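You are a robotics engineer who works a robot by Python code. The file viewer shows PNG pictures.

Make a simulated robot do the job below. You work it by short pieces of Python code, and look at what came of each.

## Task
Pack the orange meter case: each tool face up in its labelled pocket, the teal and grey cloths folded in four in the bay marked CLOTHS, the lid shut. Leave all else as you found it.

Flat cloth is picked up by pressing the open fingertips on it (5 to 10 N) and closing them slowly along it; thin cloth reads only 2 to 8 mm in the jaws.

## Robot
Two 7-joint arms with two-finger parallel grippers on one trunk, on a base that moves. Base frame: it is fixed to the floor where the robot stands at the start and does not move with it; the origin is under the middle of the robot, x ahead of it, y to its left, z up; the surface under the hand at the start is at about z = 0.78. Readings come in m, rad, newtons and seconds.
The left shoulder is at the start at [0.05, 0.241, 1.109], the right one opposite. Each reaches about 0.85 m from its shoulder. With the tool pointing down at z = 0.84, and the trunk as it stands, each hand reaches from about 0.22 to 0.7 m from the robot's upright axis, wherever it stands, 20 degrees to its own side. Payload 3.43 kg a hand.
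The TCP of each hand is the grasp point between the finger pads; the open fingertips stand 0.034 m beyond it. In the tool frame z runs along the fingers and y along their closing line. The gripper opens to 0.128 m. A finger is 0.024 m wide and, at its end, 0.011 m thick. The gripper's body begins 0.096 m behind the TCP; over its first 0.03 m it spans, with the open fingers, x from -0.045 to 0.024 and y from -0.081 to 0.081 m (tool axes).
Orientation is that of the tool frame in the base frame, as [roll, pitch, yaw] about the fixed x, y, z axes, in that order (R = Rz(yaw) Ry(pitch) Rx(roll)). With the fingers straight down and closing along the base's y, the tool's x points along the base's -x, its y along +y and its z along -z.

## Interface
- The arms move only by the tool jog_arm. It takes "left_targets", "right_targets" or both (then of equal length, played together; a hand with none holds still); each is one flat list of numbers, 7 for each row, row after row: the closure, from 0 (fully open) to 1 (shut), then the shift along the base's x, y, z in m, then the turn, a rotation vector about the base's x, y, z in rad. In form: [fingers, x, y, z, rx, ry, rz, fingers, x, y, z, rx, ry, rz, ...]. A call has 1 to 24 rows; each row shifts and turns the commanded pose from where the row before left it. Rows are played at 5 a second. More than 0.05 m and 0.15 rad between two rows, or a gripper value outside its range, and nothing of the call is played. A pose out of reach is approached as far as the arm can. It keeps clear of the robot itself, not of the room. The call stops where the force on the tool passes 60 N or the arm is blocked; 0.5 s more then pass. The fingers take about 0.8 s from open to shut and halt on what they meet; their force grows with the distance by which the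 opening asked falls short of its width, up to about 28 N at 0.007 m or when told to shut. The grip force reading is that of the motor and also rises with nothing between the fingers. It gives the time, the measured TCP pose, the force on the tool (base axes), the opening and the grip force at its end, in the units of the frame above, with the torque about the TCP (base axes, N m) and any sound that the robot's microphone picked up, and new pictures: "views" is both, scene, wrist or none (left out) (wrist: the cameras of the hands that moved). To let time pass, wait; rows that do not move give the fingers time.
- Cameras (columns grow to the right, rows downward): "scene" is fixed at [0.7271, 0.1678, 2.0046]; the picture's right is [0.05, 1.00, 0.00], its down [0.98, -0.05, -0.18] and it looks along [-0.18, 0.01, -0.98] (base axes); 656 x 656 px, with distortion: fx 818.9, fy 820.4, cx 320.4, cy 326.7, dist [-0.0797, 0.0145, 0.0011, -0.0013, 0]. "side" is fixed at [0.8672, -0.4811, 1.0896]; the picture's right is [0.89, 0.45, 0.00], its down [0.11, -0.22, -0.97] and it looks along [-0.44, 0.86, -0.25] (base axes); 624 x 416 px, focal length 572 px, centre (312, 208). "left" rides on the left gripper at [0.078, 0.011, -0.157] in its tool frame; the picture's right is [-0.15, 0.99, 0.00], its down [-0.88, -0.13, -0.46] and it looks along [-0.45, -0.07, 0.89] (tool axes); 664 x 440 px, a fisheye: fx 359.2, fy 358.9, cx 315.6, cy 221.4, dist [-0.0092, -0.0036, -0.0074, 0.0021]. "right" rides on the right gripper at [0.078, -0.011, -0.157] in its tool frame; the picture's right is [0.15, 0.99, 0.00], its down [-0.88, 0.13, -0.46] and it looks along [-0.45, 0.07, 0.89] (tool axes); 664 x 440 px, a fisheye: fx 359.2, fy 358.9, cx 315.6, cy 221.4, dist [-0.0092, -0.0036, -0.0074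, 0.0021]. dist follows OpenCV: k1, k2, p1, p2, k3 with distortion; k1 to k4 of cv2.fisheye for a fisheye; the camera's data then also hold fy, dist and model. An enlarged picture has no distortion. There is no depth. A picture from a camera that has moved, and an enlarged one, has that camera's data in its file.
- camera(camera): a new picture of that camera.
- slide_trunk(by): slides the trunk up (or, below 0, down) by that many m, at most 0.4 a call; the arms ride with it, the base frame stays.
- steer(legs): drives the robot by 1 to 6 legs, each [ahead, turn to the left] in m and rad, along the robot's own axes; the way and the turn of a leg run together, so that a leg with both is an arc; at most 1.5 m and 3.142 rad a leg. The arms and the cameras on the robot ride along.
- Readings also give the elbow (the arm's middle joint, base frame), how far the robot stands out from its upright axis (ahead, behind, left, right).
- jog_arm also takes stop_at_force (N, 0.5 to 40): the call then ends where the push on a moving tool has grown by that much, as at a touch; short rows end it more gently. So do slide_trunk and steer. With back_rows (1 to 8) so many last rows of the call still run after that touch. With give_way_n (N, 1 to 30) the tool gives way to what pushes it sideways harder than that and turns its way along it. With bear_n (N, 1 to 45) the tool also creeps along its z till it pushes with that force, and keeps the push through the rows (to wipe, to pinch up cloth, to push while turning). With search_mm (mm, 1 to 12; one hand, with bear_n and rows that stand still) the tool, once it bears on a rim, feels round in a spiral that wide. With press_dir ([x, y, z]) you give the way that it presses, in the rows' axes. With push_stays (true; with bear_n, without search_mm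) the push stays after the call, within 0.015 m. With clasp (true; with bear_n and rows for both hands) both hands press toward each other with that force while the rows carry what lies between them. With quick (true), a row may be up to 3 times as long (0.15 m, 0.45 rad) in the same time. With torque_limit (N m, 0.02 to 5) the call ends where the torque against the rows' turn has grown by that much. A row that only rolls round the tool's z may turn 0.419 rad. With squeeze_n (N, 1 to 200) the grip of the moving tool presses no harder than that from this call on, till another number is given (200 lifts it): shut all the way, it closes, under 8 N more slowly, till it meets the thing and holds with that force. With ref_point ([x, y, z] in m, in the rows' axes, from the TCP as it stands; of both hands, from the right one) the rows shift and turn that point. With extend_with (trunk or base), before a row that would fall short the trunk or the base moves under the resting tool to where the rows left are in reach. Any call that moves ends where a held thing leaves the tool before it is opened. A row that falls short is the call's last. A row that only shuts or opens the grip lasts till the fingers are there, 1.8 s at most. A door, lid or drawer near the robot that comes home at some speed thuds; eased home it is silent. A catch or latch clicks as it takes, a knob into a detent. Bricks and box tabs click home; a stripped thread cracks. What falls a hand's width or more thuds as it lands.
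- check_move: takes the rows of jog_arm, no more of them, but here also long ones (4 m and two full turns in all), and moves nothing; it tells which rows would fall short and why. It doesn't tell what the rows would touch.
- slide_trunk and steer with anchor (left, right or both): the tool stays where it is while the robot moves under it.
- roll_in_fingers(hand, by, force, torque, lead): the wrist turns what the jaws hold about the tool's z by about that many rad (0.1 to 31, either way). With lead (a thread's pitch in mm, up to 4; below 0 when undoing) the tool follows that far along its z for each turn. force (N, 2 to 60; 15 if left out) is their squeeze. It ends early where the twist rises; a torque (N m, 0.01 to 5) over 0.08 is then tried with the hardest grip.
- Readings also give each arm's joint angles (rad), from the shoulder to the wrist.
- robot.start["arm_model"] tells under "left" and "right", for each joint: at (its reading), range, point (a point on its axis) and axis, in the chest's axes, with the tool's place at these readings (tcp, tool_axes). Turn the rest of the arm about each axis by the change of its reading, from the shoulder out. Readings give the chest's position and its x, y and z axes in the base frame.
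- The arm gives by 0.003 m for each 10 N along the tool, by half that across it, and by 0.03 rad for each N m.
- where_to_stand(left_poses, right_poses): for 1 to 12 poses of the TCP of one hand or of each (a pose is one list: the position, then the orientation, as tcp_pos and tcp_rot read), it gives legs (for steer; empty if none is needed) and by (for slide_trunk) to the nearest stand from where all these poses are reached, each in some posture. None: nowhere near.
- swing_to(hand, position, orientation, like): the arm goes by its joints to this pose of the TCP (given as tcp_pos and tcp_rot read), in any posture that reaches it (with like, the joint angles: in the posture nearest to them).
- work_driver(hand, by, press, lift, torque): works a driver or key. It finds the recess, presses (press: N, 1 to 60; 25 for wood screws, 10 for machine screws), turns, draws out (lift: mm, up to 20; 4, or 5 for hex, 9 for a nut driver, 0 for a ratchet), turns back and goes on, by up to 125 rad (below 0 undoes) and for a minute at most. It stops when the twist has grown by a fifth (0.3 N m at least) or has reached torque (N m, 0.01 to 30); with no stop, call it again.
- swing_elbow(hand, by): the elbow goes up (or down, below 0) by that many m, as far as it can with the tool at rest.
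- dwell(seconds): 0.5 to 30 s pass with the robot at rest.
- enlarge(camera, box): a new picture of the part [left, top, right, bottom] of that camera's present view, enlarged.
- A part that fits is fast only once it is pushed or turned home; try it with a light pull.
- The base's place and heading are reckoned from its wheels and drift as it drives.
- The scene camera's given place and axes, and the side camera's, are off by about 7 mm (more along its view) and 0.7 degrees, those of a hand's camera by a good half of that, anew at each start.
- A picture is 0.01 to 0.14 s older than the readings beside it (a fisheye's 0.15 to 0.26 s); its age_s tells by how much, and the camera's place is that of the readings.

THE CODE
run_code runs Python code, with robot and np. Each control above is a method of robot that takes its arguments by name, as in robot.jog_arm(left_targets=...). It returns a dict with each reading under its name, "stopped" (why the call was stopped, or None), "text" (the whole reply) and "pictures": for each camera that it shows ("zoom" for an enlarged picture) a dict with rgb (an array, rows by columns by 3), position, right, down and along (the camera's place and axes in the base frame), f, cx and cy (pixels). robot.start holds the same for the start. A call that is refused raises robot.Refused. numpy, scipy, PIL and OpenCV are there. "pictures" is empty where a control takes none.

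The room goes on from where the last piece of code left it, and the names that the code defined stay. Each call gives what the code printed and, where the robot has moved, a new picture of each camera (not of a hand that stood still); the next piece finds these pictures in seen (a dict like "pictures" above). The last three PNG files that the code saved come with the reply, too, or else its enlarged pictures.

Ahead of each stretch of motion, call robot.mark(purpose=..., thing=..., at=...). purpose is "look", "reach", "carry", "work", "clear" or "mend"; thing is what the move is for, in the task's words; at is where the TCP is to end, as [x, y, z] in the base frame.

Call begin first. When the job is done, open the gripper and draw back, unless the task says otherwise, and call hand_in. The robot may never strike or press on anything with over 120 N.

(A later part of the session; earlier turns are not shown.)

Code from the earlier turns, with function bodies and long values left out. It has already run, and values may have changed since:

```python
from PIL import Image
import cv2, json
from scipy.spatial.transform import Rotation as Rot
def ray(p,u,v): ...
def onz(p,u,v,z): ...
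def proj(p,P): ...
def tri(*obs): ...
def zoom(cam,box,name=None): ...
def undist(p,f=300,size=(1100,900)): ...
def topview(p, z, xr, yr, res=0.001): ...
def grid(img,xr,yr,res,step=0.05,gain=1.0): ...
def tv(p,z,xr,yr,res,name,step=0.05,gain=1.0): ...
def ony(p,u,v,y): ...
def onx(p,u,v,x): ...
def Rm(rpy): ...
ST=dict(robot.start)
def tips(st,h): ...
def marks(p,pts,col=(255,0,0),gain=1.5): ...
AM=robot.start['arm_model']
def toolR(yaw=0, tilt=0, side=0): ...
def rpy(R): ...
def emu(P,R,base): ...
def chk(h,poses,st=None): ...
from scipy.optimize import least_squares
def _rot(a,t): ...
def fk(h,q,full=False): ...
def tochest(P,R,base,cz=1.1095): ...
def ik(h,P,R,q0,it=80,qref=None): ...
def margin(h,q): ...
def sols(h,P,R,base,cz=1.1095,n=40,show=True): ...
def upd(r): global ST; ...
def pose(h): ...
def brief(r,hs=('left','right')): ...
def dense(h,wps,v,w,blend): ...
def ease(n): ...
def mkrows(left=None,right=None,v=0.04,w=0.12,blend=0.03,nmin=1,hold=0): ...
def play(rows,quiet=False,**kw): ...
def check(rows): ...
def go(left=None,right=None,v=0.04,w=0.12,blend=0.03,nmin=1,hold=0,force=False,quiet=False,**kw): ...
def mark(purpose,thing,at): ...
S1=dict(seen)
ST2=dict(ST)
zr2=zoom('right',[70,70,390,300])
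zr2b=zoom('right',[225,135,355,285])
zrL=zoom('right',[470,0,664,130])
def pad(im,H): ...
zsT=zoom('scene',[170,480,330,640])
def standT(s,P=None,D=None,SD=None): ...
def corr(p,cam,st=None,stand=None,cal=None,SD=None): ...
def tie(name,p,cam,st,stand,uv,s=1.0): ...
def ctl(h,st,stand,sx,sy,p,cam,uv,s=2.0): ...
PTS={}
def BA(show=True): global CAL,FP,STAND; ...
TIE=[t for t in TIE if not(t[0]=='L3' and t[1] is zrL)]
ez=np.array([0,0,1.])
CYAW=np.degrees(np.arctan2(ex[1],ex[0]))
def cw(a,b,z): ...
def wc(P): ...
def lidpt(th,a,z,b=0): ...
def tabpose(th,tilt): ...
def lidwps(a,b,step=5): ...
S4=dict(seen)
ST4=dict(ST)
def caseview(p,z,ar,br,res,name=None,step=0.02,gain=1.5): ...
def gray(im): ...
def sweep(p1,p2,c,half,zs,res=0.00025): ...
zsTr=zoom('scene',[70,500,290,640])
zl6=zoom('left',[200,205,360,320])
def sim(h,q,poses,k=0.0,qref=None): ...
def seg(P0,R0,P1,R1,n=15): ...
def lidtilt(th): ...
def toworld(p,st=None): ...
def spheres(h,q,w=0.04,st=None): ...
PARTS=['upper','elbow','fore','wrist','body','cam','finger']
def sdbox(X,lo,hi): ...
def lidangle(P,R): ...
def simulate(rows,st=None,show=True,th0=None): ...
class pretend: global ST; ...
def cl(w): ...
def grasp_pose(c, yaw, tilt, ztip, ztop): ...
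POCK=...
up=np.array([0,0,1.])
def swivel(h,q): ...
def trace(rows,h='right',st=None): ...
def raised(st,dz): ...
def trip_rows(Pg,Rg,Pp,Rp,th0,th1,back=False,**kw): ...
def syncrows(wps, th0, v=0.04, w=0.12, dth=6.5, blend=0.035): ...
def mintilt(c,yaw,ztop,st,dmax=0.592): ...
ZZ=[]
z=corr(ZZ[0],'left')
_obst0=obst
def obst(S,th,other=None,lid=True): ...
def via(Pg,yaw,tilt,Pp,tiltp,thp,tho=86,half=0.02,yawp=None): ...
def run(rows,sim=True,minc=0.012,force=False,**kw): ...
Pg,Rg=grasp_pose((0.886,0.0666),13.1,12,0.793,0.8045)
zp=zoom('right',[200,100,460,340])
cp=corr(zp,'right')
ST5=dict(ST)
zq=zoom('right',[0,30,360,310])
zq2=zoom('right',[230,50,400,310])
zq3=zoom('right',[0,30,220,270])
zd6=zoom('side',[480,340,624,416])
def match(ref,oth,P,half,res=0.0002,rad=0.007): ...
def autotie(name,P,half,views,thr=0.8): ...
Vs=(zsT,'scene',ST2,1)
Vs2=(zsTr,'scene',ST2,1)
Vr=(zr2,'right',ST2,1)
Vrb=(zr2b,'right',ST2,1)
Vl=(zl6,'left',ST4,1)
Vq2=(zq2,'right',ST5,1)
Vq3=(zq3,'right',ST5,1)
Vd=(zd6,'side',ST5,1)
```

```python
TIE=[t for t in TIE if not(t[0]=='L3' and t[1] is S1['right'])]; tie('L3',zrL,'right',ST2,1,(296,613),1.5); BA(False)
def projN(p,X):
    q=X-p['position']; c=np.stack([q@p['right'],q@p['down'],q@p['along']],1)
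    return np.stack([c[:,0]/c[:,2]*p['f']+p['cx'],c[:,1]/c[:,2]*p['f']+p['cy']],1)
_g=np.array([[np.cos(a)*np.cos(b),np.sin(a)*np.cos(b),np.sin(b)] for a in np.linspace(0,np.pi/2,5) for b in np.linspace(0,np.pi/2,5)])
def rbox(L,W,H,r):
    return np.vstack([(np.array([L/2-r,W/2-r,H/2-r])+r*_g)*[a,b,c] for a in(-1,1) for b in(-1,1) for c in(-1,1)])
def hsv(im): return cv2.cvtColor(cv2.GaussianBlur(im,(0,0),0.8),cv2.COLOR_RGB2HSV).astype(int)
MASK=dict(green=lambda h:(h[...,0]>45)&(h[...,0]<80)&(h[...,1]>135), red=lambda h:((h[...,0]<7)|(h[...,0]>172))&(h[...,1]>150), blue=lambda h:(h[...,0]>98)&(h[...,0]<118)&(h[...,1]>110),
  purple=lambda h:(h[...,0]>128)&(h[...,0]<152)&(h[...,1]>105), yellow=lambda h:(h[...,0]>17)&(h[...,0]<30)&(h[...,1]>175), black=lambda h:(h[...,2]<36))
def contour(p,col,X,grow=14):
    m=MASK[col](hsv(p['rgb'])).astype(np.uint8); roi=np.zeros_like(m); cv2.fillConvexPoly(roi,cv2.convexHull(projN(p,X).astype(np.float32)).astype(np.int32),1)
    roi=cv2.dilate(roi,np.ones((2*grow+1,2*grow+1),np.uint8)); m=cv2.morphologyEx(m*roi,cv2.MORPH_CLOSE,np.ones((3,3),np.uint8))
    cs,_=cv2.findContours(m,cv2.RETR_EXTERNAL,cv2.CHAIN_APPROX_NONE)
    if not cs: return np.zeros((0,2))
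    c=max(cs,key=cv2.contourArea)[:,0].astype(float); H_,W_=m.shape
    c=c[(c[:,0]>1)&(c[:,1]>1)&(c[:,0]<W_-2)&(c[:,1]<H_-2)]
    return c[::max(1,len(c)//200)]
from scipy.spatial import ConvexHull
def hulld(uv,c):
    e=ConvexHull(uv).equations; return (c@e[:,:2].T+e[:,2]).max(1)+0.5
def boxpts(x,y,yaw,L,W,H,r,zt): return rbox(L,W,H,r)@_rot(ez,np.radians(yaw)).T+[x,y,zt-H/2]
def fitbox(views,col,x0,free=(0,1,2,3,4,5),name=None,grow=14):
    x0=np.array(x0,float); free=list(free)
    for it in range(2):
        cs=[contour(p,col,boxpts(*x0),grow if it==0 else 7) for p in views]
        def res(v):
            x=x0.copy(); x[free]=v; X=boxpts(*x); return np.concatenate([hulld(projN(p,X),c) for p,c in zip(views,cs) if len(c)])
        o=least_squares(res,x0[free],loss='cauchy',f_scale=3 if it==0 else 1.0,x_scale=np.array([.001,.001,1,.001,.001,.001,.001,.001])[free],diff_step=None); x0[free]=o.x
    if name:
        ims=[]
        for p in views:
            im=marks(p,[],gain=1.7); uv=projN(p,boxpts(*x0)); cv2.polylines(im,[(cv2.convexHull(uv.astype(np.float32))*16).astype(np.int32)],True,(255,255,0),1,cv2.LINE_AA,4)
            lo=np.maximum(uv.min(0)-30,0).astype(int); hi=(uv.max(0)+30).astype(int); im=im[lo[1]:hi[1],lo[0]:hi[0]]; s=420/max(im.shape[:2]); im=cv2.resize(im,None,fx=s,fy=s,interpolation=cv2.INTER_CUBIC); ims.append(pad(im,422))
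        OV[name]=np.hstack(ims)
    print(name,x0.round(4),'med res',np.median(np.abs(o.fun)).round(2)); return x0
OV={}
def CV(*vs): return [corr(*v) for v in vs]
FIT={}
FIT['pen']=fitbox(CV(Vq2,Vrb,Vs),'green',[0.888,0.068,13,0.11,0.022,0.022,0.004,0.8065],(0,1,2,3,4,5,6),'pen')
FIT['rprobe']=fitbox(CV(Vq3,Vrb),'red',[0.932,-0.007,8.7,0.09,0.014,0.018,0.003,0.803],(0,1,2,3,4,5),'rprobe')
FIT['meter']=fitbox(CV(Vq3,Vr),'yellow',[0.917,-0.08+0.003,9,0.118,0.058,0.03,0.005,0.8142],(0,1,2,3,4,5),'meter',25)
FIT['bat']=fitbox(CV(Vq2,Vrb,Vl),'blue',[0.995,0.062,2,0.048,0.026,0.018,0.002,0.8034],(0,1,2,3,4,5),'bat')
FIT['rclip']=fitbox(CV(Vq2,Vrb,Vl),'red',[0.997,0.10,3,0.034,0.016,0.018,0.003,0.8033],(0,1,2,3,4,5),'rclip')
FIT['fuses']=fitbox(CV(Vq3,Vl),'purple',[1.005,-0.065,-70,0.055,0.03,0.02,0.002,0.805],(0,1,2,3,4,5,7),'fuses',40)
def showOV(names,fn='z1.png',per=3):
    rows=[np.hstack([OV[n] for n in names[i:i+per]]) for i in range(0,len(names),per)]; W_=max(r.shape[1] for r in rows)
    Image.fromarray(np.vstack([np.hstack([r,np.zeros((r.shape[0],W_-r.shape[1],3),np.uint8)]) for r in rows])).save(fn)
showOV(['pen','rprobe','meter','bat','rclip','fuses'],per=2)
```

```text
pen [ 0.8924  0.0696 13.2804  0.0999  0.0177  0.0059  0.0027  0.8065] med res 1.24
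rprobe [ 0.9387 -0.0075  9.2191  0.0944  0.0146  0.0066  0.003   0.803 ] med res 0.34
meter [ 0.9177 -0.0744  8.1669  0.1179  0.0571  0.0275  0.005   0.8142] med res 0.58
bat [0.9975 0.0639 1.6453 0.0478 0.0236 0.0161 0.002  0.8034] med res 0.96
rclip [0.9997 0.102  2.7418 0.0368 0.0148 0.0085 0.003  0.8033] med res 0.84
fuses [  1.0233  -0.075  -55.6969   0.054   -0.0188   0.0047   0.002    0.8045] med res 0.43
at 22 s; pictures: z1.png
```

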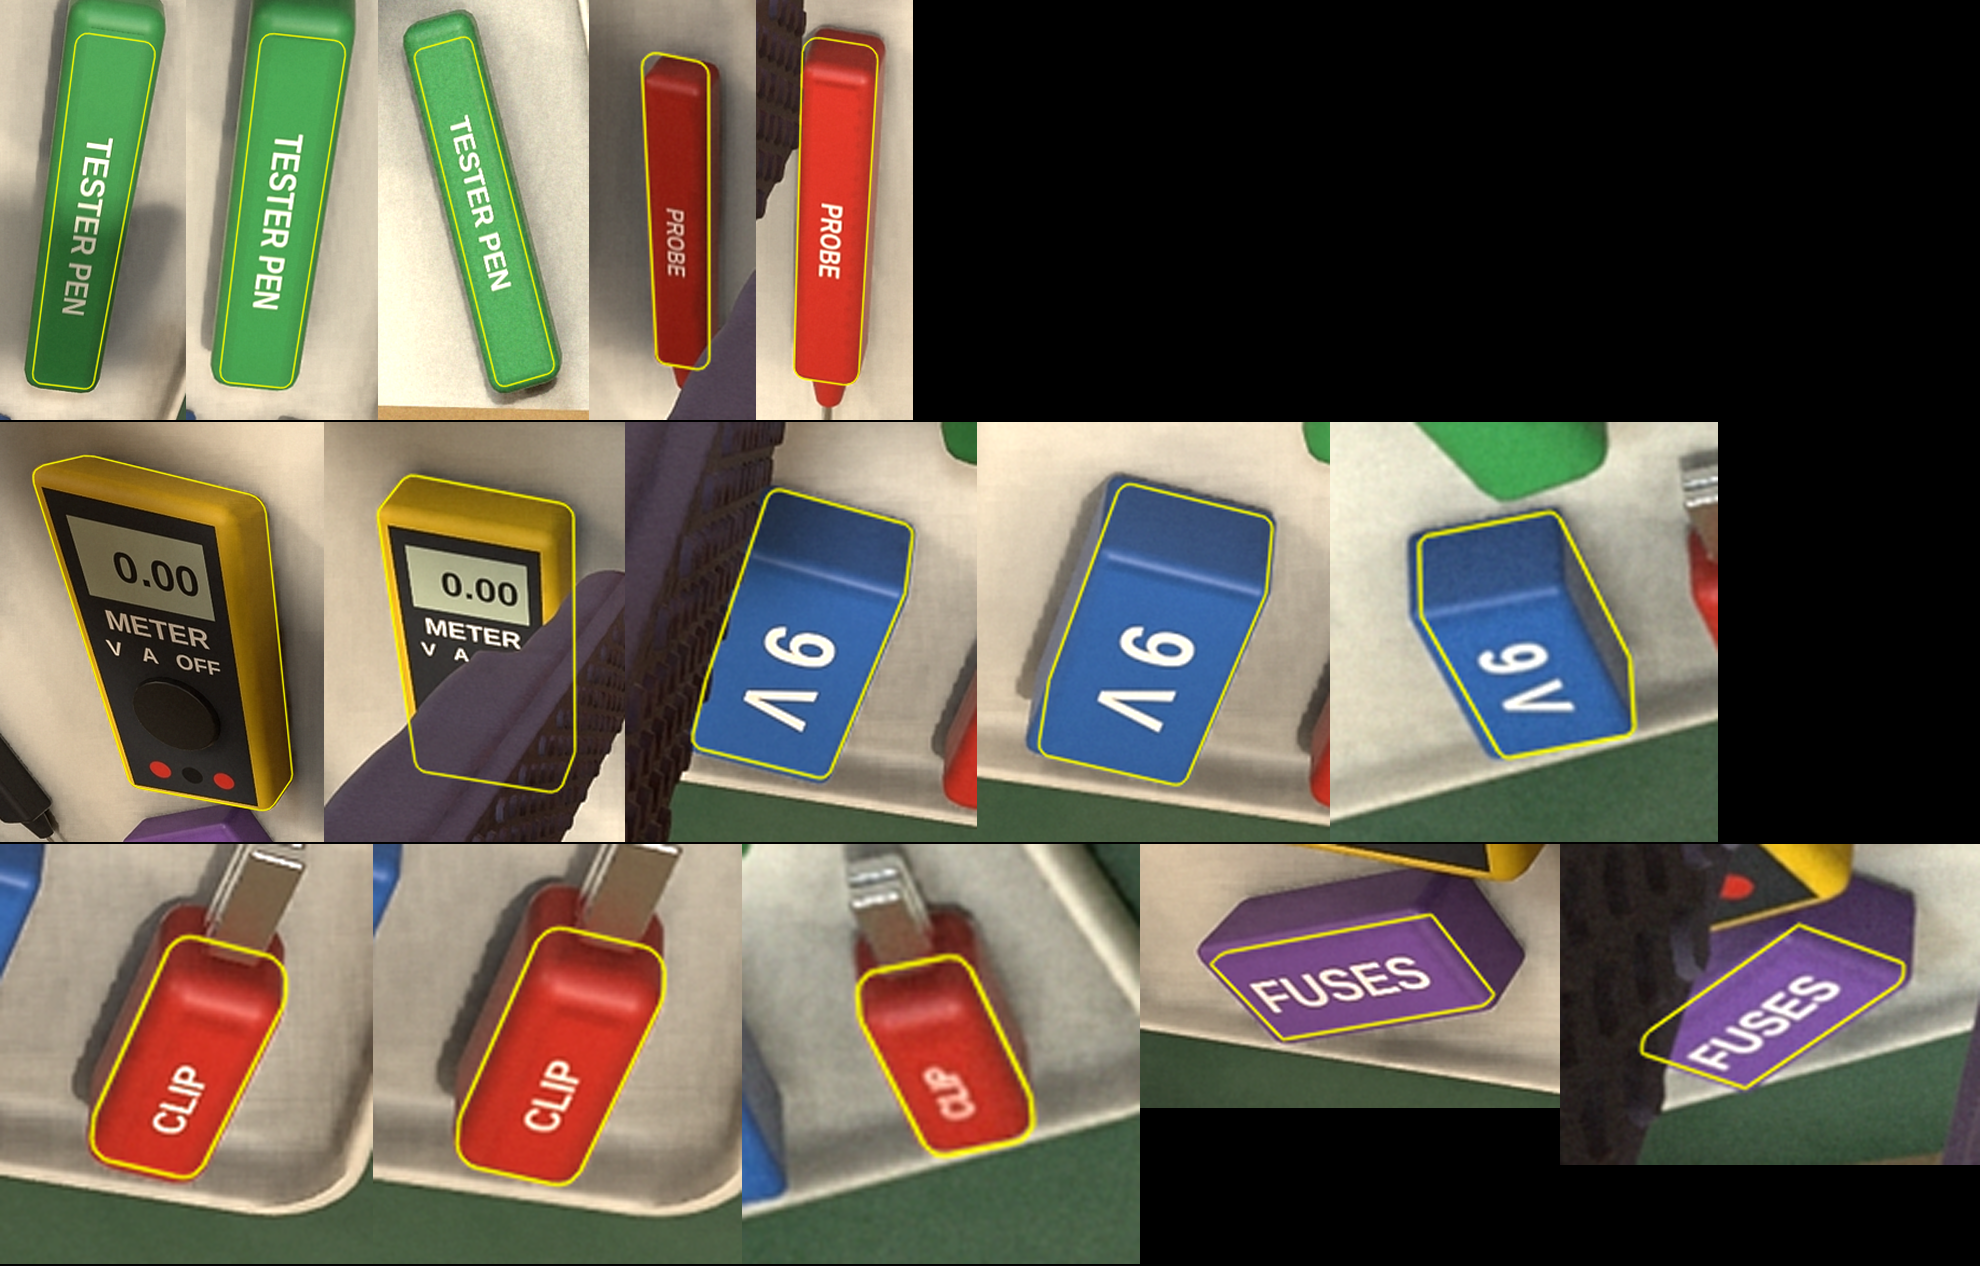

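```python
MASK.update(green=lambda h:(h[...,0]>40)&(h[...,0]<80)&(h[...,1]>70), red=lambda h:((h[...,0]<8)|(h[...,0]>172))&(h[...,1]>112), blue=lambda h:(h[...,0]>98)&(h[...,0]<122)&(h[...,1]>50),
  purple=lambda h:(h[...,0]>128)&(h[...,0]<158)&(h[...,1]>70))
FIT['pen']=fitbox(CV(Vq2,Vrb,Vs),'green',[0.888,0.068,13,0.11,0.022,0.021,0.004,0.8065],(0,1,2,3,4,5,6),'pen')
FIT['rprobe']=fitbox(CV(Vq3,Vrb),'red',[0.9387,-0.0075,9.2,0.094,0.015,0.018,0.003,0.803],(0,1,2,3,4,5),'rprobe')
FIT['bat']=fitbox(CV(Vq2,Vrb,Vl),'blue',[0.9975,0.063,2,0.048,0.026,0.018,0.002,0.8034],(0,1,2,3,4,5),'bat')
FIT['rclip']=fitbox(CV(Vq2,Vrb,Vl),'red',[0.9997,0.101,3,0.036,0.016,0.018,0.003,0.8033],(0,1,2,3,4,5),'rclip')
FIT['fuses']=fitbox(CV(Vq3,Vl),'purple',[1.015,-0.07,-55,0.055,0.03,0.02,0.002,0.805],(0,1,2,3,4,5,7),'fuses',30)
FIT['bclip']=fitbox(CV(Vq3,Vr,Vs2),'black',[0.897,-0.160,7,0.036,0.016,0.018,0.003,0.8033],(0,1,2,3,4,5),'bclip')
FIT['bprobe']=fitbox(CV(Vq3,Vr),'black',[0.985,-0.17,24,0.094,0.015,0.018,0.003,0.8033],(0,1,2,3),'bprobe')
showOV(['pen','rprobe','bat','rclip','fuses','bclip','bprobe'],per=2)
```

```text
pen [ 0.8902  0.0686 13.3133  0.1095  0.0215  0.0193  0.0047  0.8065] med res 0.42
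rprobe [ 0.9434 -0.0072  9.3426  0.0932  0.0141  0.0171  0.003   0.803 ] med res 0.44
bat [0.9976 0.0638 1.7333 0.0486 0.0244 0.0165 0.002  0.8034] med res 0.9
rclip [1.0006 0.102  2.7139 0.0353 0.0153 0.0139 0.003  0.8033] med res 0.66
fuses [  1.0234  -0.0744 -55.8469   0.0551   0.0246   0.0187   0.002    0.8053] med res 0.56
bclip [ 0.9026 -0.1616  9.413   0.0349  0.0106  0.022   0.003   0.8033] med res 0.81
bprobe [ 0.9963 -0.1682 26.3967  0.0957  0.015   0.018   0.003   0.8033] med res 2.03
at 22 s; pictures: none, as the robot has not moved
```

View /workdir/runs/start0/z1.png

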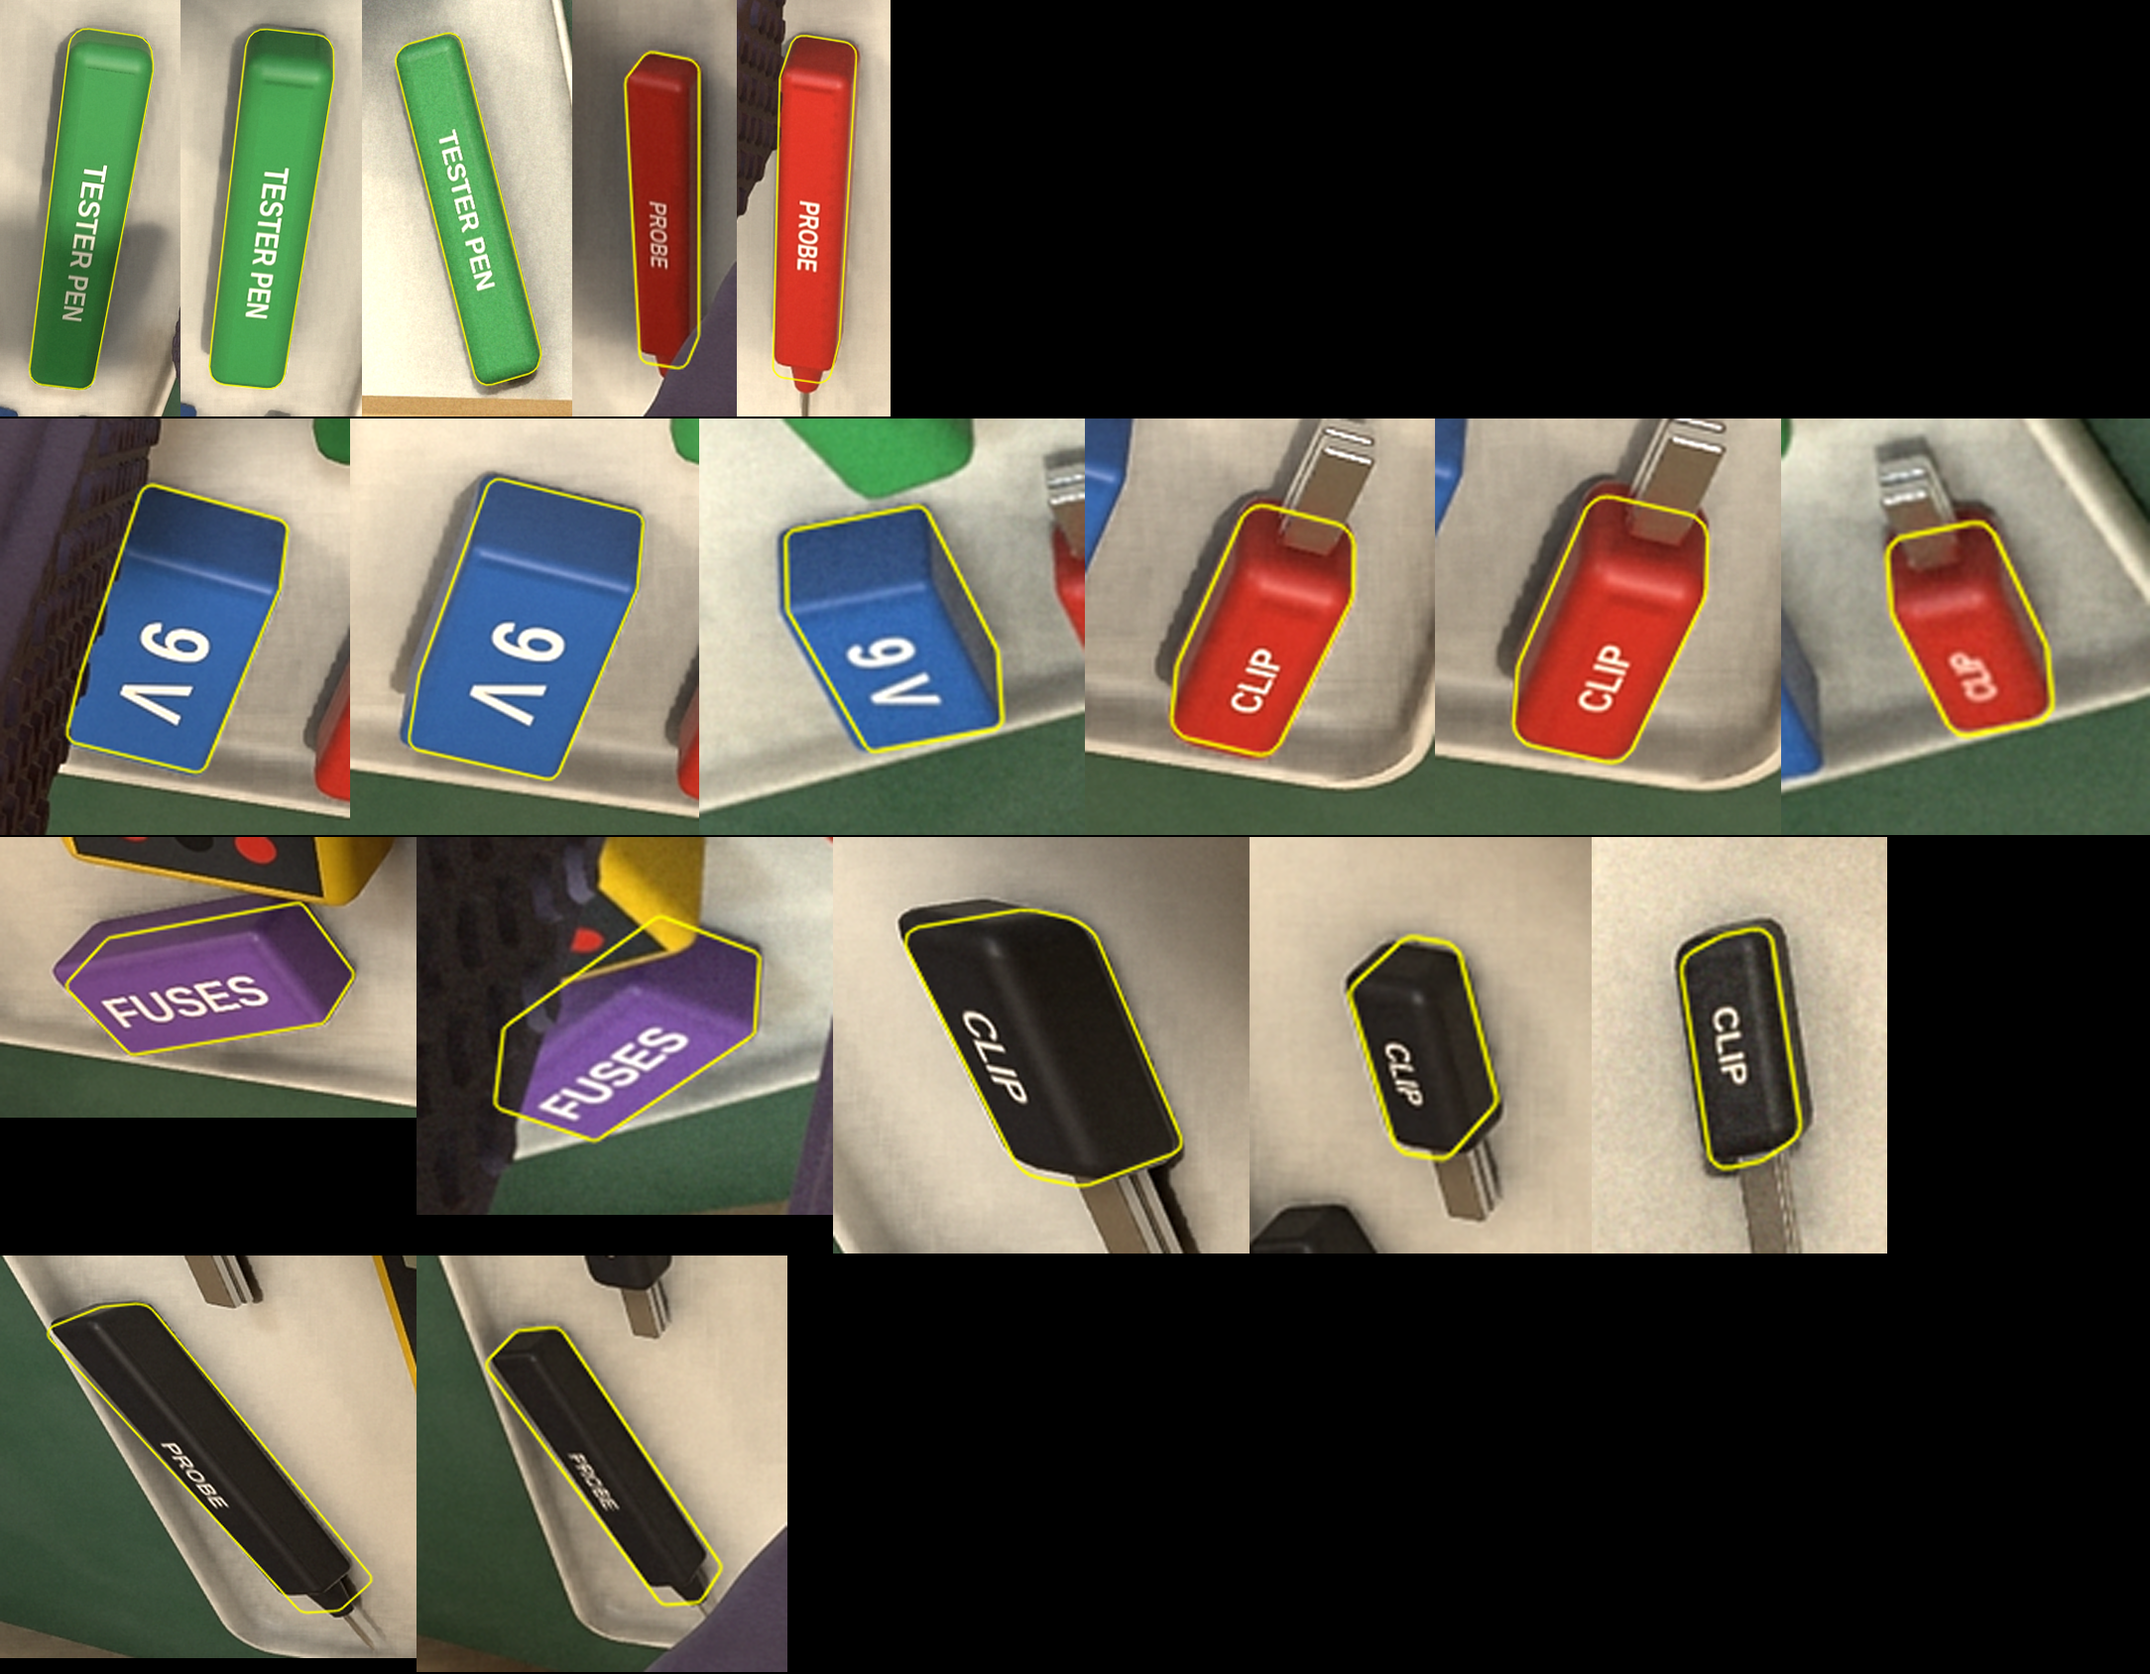

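```python
def ik(h,P,R,q0,it=80,qref=None):
    rg=np.array(AM[h]['range']); q=np.array(q0,float); soft=0.09*(rg[:,1]-rg[:,0])
    for k in range(it):
        p,r,pts,axs=fk(h,q,True)
        e=np.r_[P-p,0.3*Rot.from_matrix(R@r.T).as_rotvec()]
        if np.linalg.norm(e)<2e-4 and k>=3 and (qref is None or k>15): break
        J=np.vstack([np.cross(axs,p-pts).T,0.3*axs.T])
        Ji=J.T@np.linalg.inv(J@J.T+1e-4*np.eye(6)); dq=Ji@e
        if k<2:
            n=np.linalg.svd(J)[2][-1]; v=np.maximum(rg[:,0]+soft-q,0)-np.maximum(q-rg[:,1]+soft,0)
            dq+=n*np.clip(0.8*(n@v),-0.05,0.05)
        if qref is not None and k<15: dq+=(np.eye(7)-Ji@J)@(0.3*(np.array(qref)-q))
        dq*=min(1,0.4/max(np.abs(dq).max(),1e-9)); q=np.clip(q+dq,rg[:,0],rg[:,1])
    return q,np.linalg.norm(e)
f=FIT['pen']; Pg,Rg=grasp_pose(f[:2],f[2],12,0.7955,0.8065)
r=go(right=[(Pg+0.02*up,Rg,cl(0.044)),(Pg,Rg,cl(0.04))],v=0.016,blend=0.005)
r=play({'right':np.array([[1,0,0,0,0,0,0]],float)},squeeze_n=20)
def held(c):
    # remember the tool's centre (bottom face) and heading in the hand's frame
    P,R=pose('right'); return R.T@(np.array([c[0],c[1],c[7]-c[5]])-P), R.T@_rot(ez,np.radians(c[2]))
def placepose(H,a,b,zb,yaw=None):
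    Rt=_rot(ez,np.radians(CYAW if yaw is None else yaw)); R=Rt@H[1].T; return cw(a,b,zb)-R@H[0],R
f[5]=0.02; HELD=held(f); print(HELD[0])
Pp,Rp=placepose(HELD,*POCK['pen'],0.7875)
rows=syncrows(via(Pg,f[2],12,Pp,12,45,86),45); simulate(rows); trace(rows)
```

```text
t 23.8 stopped: None
  right [0.8855 0.0676 0.8312] z [ 0.2   0.05 -0.98] F [2.7, -0.2, 0.8] w 0.04 g 0.0 elbow [0.624, -0.138, 1.147] q [ 1.74  0.37 -2.12  1.02 -1.29  1.08 -2.53]
   ["right joints allow a turn about the tool's z of: [5.585, -0.349]"]
t 25.0 stopped: None
  right [0.8857 0.0674 0.8317] z [ 0.2   0.05 -0.98] F [2.5, -0.1, 0.3] w 0.021 g 18.5 elbow [0.624, -0.137, 1.147] q [ 1.74  0.37 -2.12  1.01 -1.29  1.09 -2.53]
   ["right joints allow a turn about the tool's z of: [5.585, -0.349]"]
[0.0048 0.0001 0.0452]
rows 22 ikerr 0.0 margin {'right': np.float64(0.2), 'left': np.float64(0.19)} {'Rlid': (0.011, 'body', 11, 75), 'Rfan': (0.018, 'elbow', 11, 75), 'Llshelf': (0.052, 'elbow', 0, 45)} elbowR [ 0.61  -0.102  1.208] elbowL [0.467 0.331 1.254]
0 [0.89 0.07 0.85] [ 1.76  0.38 -2.09  1.02 -1.3   1.13 -2.54] 27 [ 0.62 -0.14  1.15]
2 [0.87 0.03 0.9 ] [ 1.88  0.52 -2.08  1.2  -1.32  1.19 -2.47] 25 [ 0.61 -0.18  1.18]
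4 [ 0.84 -0.03  0.92] [ 2.01  0.74 -2.11  1.45 -1.37  1.23 -2.38] 22 [ 0.58 -0.25  1.2 ]
6 [ 0.79 -0.08  0.96] [ 2.14  0.87 -2.11  1.63 -1.41  1.41 -2.23] 18 [ 0.55 -0.29  1.21]
8 [ 0.75 -0.12  0.99] [ 2.25  0.98 -2.11  1.79 -1.41  1.59 -2.09] 14 [ 0.53 -0.32  1.22]
10 [ 0.69 -0.12  0.99] [ 2.33  1.08 -2.1   2.02 -1.4   1.65 -1.95] 11 [ 0.5  -0.34  1.21]
12 [ 0.64 -0.1   0.98] [ 2.36  1.1  -2.1   2.21 -1.37  1.62 -1.78] 12 [ 0.5  -0.35  1.21]
14 [ 0.61 -0.04  0.94] [ 2.25  0.95 -2.09  2.31 -1.42  1.44 -1.54] 18 [ 0.53 -0.31  1.22]
16 [0.62 0.03 0.91] [ 2.14  0.71 -2.06  2.23 -1.47  1.31 -1.37] 24 [ 0.57 -0.25  1.23]
18 [0.63 0.11 0.89] [ 2.04  0.48 -2.02  2.05 -1.5   1.25 -1.3 ] 27 [ 0.6  -0.18  1.23]
20 [0.65 0.17 0.88] [ 1.95  0.29 -2.01  1.81 -1.49  1.23 -1.34] 28 [ 0.61 -0.11  1.21]
21 [0.66 0.18 0.87] [ 1.93  0.25 -2.    1.75 -1.48  1.23 -1.35] 28 [ 0.61 -0.1   1.21]
at 25 s; pictures: scene, right, side
```

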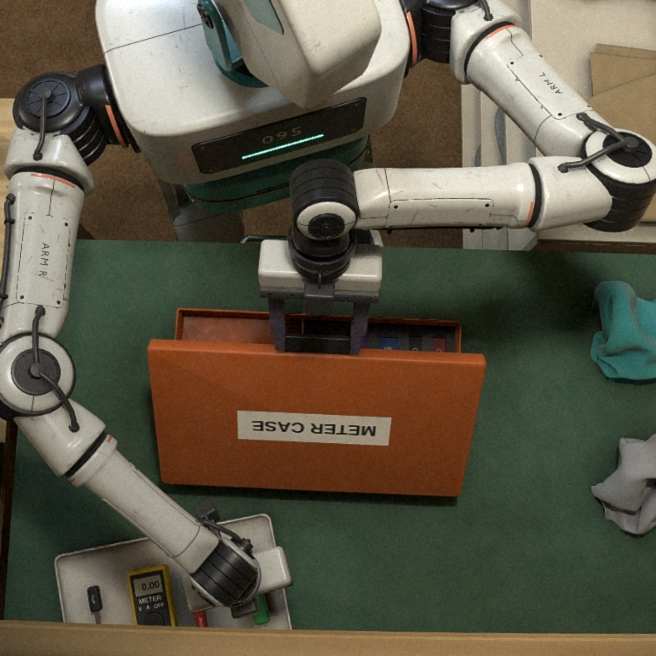

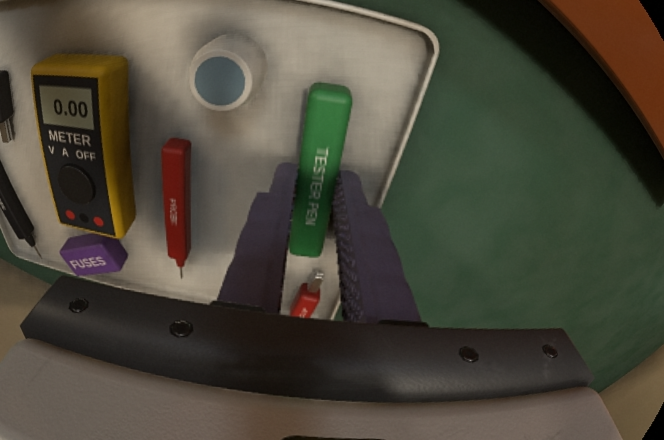

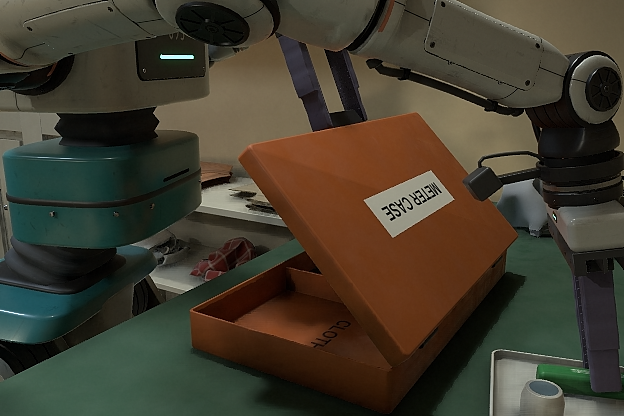

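```python
def via(Pg,yaw,tilt,Pp,tiltp,thp,tho=86,half=0.015,yawp=None,hp=0.04):
    yb=-0.097-half; yawp=CYAW if yawp is None else yawp
    return [(Pg+0.05*up,toolR(yaw,tilt),None,thp),
      ((0.83,max(min(Pg[1]-0.03,-0.04),-0.14),0.94),toolR(yaw*0.5,max(10,tilt*0.6),-4),None,thp),
      ((0.755,yb-0.008,1.025),toolR(CYAW,6,-15),None,thp+12),
      ((0.645,yb,1.025),toolR(CYAW,6,-15),None,tho-4),
      ((0.61,-0.025,0.945),toolR(CYAW*0.7+0.3*yawp,(6+tiltp)/2,-6),None,tho),
      ((min(Pp[0],0.63),Pp[1]-0.08,Pp[2]+0.06),toolR(yawp,tiltp),None,tho),
      (Pp+hp*up,toolR(yawp,tiltp),None,tho)]
rows=syncrows(via(Pg,f[2],12,Pp,12,45,86),45); st_,w_=simulate(rows)
if min(v[0] for v in w_.values())>0.015:
    mark('carry','tester pen',Pp)
    a={h:v[:9] for h,v in rows.items()}; b={h:v[9:] for h,v in rows.items()}
    print(check(rows))
    trace(a); r=play(a)
```

```text
rows 23 ikerr 0.0 margin {'right': np.float64(0.26), 'left': np.float64(0.19)} {'Rlid': (0.028, 'finger', 11, 75), 'Llshelf': (0.052, 'elbow', 0, 45)} elbowR [ 0.608 -0.099  1.215] elbowL [0.467 0.331 1.254]
every row is in reach
0 [0.89 0.07 0.85] [ 1.76  0.38 -2.09  1.02 -1.3   1.13 -2.54] 27 [ 0.62 -0.14  1.15]
2 [0.87 0.04 0.9 ] [ 1.88  0.5  -2.08  1.18 -1.32  1.22 -2.47] 25 [ 0.61 -0.18  1.18]
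4 [ 0.84 -0.03  0.93] [ 2.02  0.67 -2.11  1.4  -1.35  1.31 -2.37] 24 [ 0.59 -0.23  1.21]
6 [ 0.8  -0.07  0.98] [ 2.15  0.77 -2.11  1.53 -1.37  1.5  -2.26] 21 [ 0.56 -0.26  1.23]
8 [ 0.76 -0.11  1.02] [ 2.27  0.83 -2.13  1.63 -1.34  1.71 -2.14] 19 [ 0.54 -0.28  1.24]
t 27.3 stopped: None
  right [ 0.7547 -0.1131  1.0185] z [ 0.08 -0.27 -0.96] F [1.3, 1.1, -0.6] w 0.021 g 18.3 elbow [0.54, -0.279, 1.254] q [ 2.31  0.8  -2.18  1.64 -1.31  1.68 -2.13]
  left [0.6096 0.1692 1.0725] z [ 0.32 -0.03 -0.95] F [-0.8, 1.8, -4.0] w 0.08 g 14.7 elbow [0.457, 0.458, 1.23] q [ 1.96  0.19 -1.37  1.74 -1.45  1.67 -1.9 ]
   ["left joints allow a turn about the tool's z of: [1.047, -5.411]", "right joints allow a turn about the tool's z of: [5.236, -0.873]"]
at 27 s; pictures: scene, right, left, side
```

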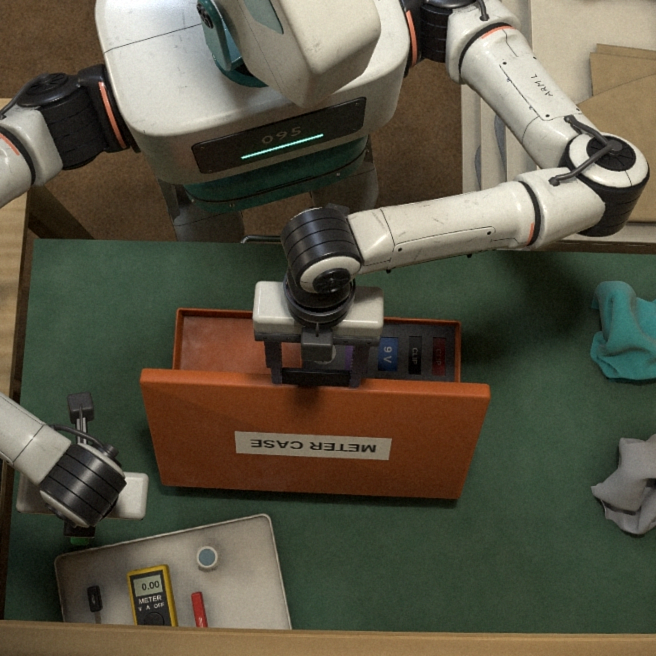

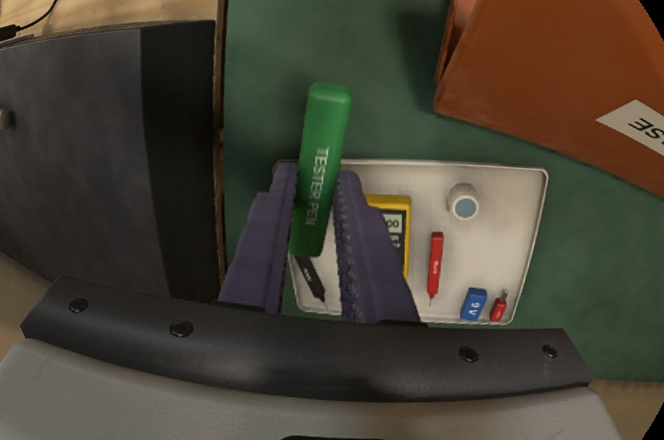

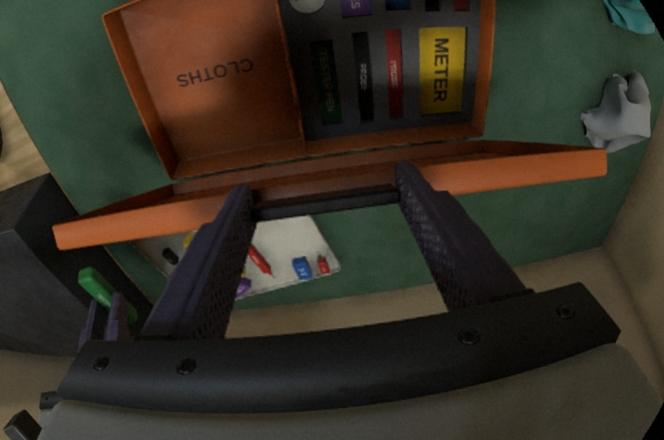

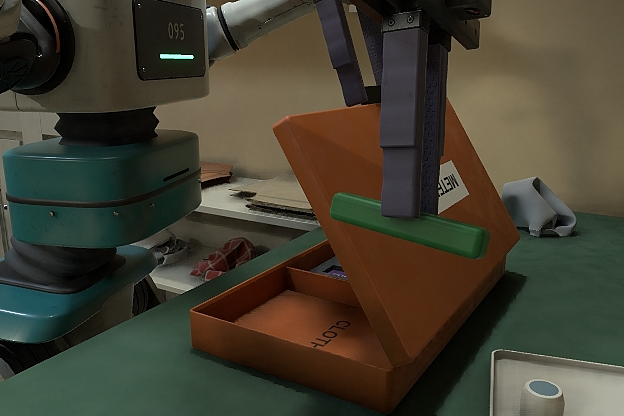

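```python
ST6=dict(ST); zr6=zoom('right',[400,170,540,330]); zl7=zoom('left',[280,0,500,150]); zs6=zoom('scene',[360,310,470,390])
r=play(b); TH=86
ST7=dict(ST); zr7=zoom('right',[180,0,560,300]); cr7=corr(zr7,'right'); Image.fromarray(marks(zr7,[],gain=2)).save('z1.png')
caseview(cr7,0.7955,(-0.13,0.13),(-0.05,0.22),0.0003,'z2.png',gain=2);
```

```text
t 30.6 stopped: None
  right [0.6598 0.1787 0.8725] z [ 0.21 -0.02 -0.98] F [0.3, -1.7, -0.9] w 0.021 g 19.0 elbow [0.604, -0.093, 1.222] q [ 1.98  0.21 -2.05  1.74 -1.44  1.18 -1.35]
  left [0.7369 0.158  1.1084] z [ 0.17 -0.02 -0.98] F [-0.9, -0.5, -5.0] w 0.08 g 14.5 elbow [0.478, 0.34, 1.234] q [ 1.99 -0.19 -1.41  0.75 -1.45  1.78 -2.5 ]
   ["left joints allow a turn about the tool's z of: [0.524, -5.585]", "right joints allow a turn about the tool's z of: [4.538, -1.571]"]
at 31 s; pictures: scene, right, left, side, z1.png, z2.png
```

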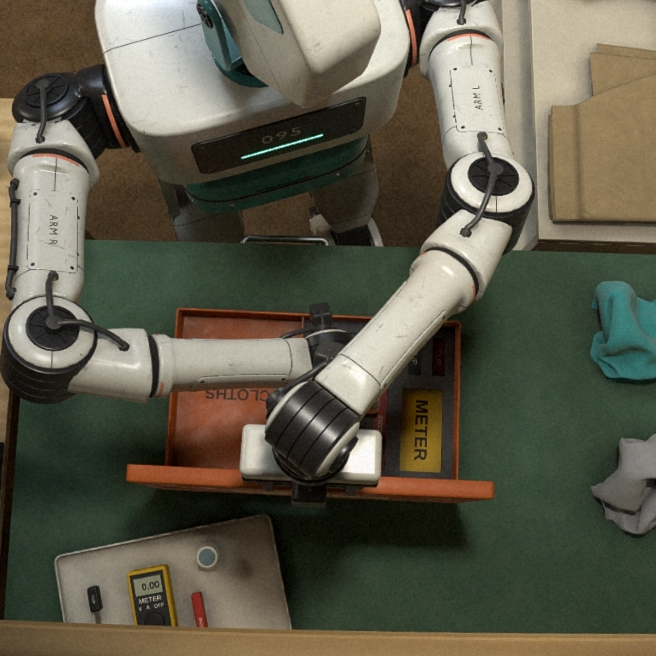

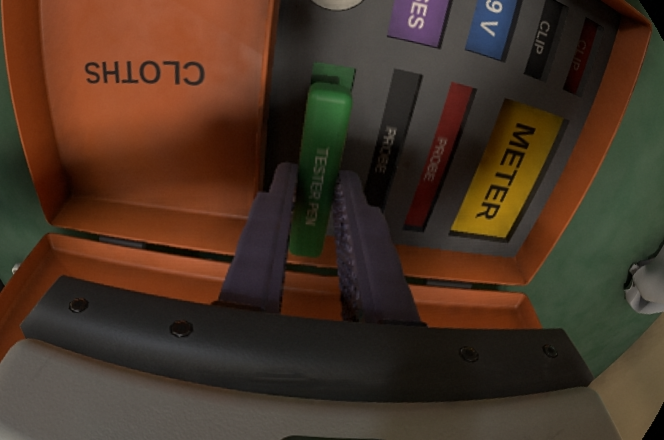

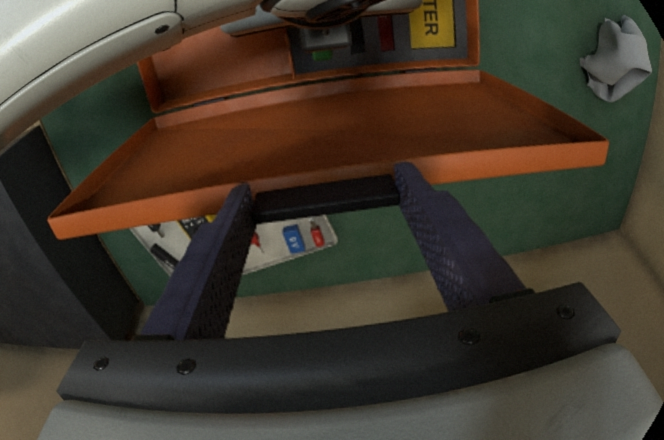

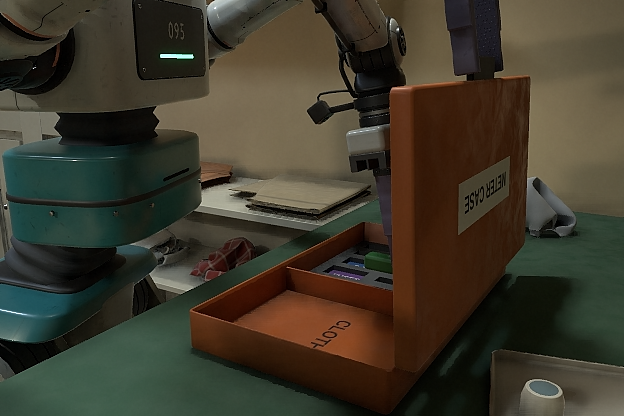

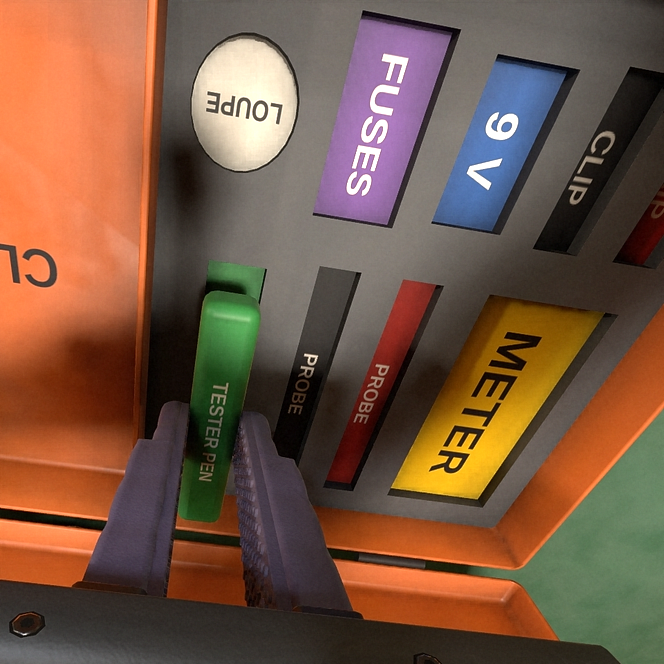

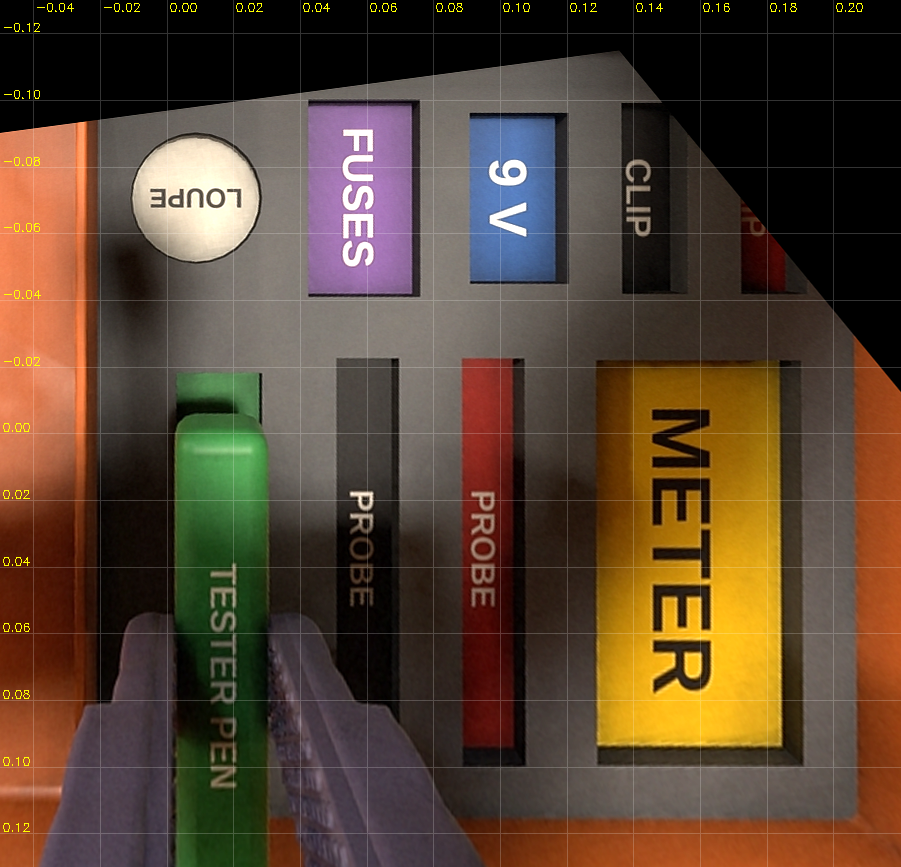

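```python
POCK=dict(loupe=(-0.0705,0.0086),fuses=(-0.0705,0.059),bat=(-0.0705,0.1055),bclip=(-0.0705,0.1462),rclip=(-0.0705,0.182),pen=(0.039,0.0154),bprobe=(0.039,0.060),rprobe=(0.039,0.0978),meter=(0.039,0.1597))
Pp,Rp=placepose(HELD,*POCK['pen'],0.788)
mark('carry','tester pen',Pp)
r=go(right=[(Pp+0.018*up,Rp),(Pp,Rp)],v=0.01,blend=0.003,stop_at_force=7)
print(Pp, np.array(ST['right_tcp_pos'])-Pp)
z=zoom('right',[230,20,430,300]); Image.fromarray(marks(z,[],gain=2)).save('z1.png')
```

```text
t 32.6 stopped: None
  right [0.6608 0.1802 0.8335] z [ 0.21 -0.02 -0.98] F [2.1, 1.1, 2.4] w 0.021 g 18.7 elbow [0.609, -0.082, 1.204] q [ 1.92  0.18 -2.12  1.73 -1.5   1.11 -1.32]
   ["right joints allow a turn about the tool's z of: [4.538, -1.571]"]
[0.6598 0.1802 0.8332] [ 0.001  -0.      0.0003]
at 33 s; pictures: scene, right, side, z1.png
```

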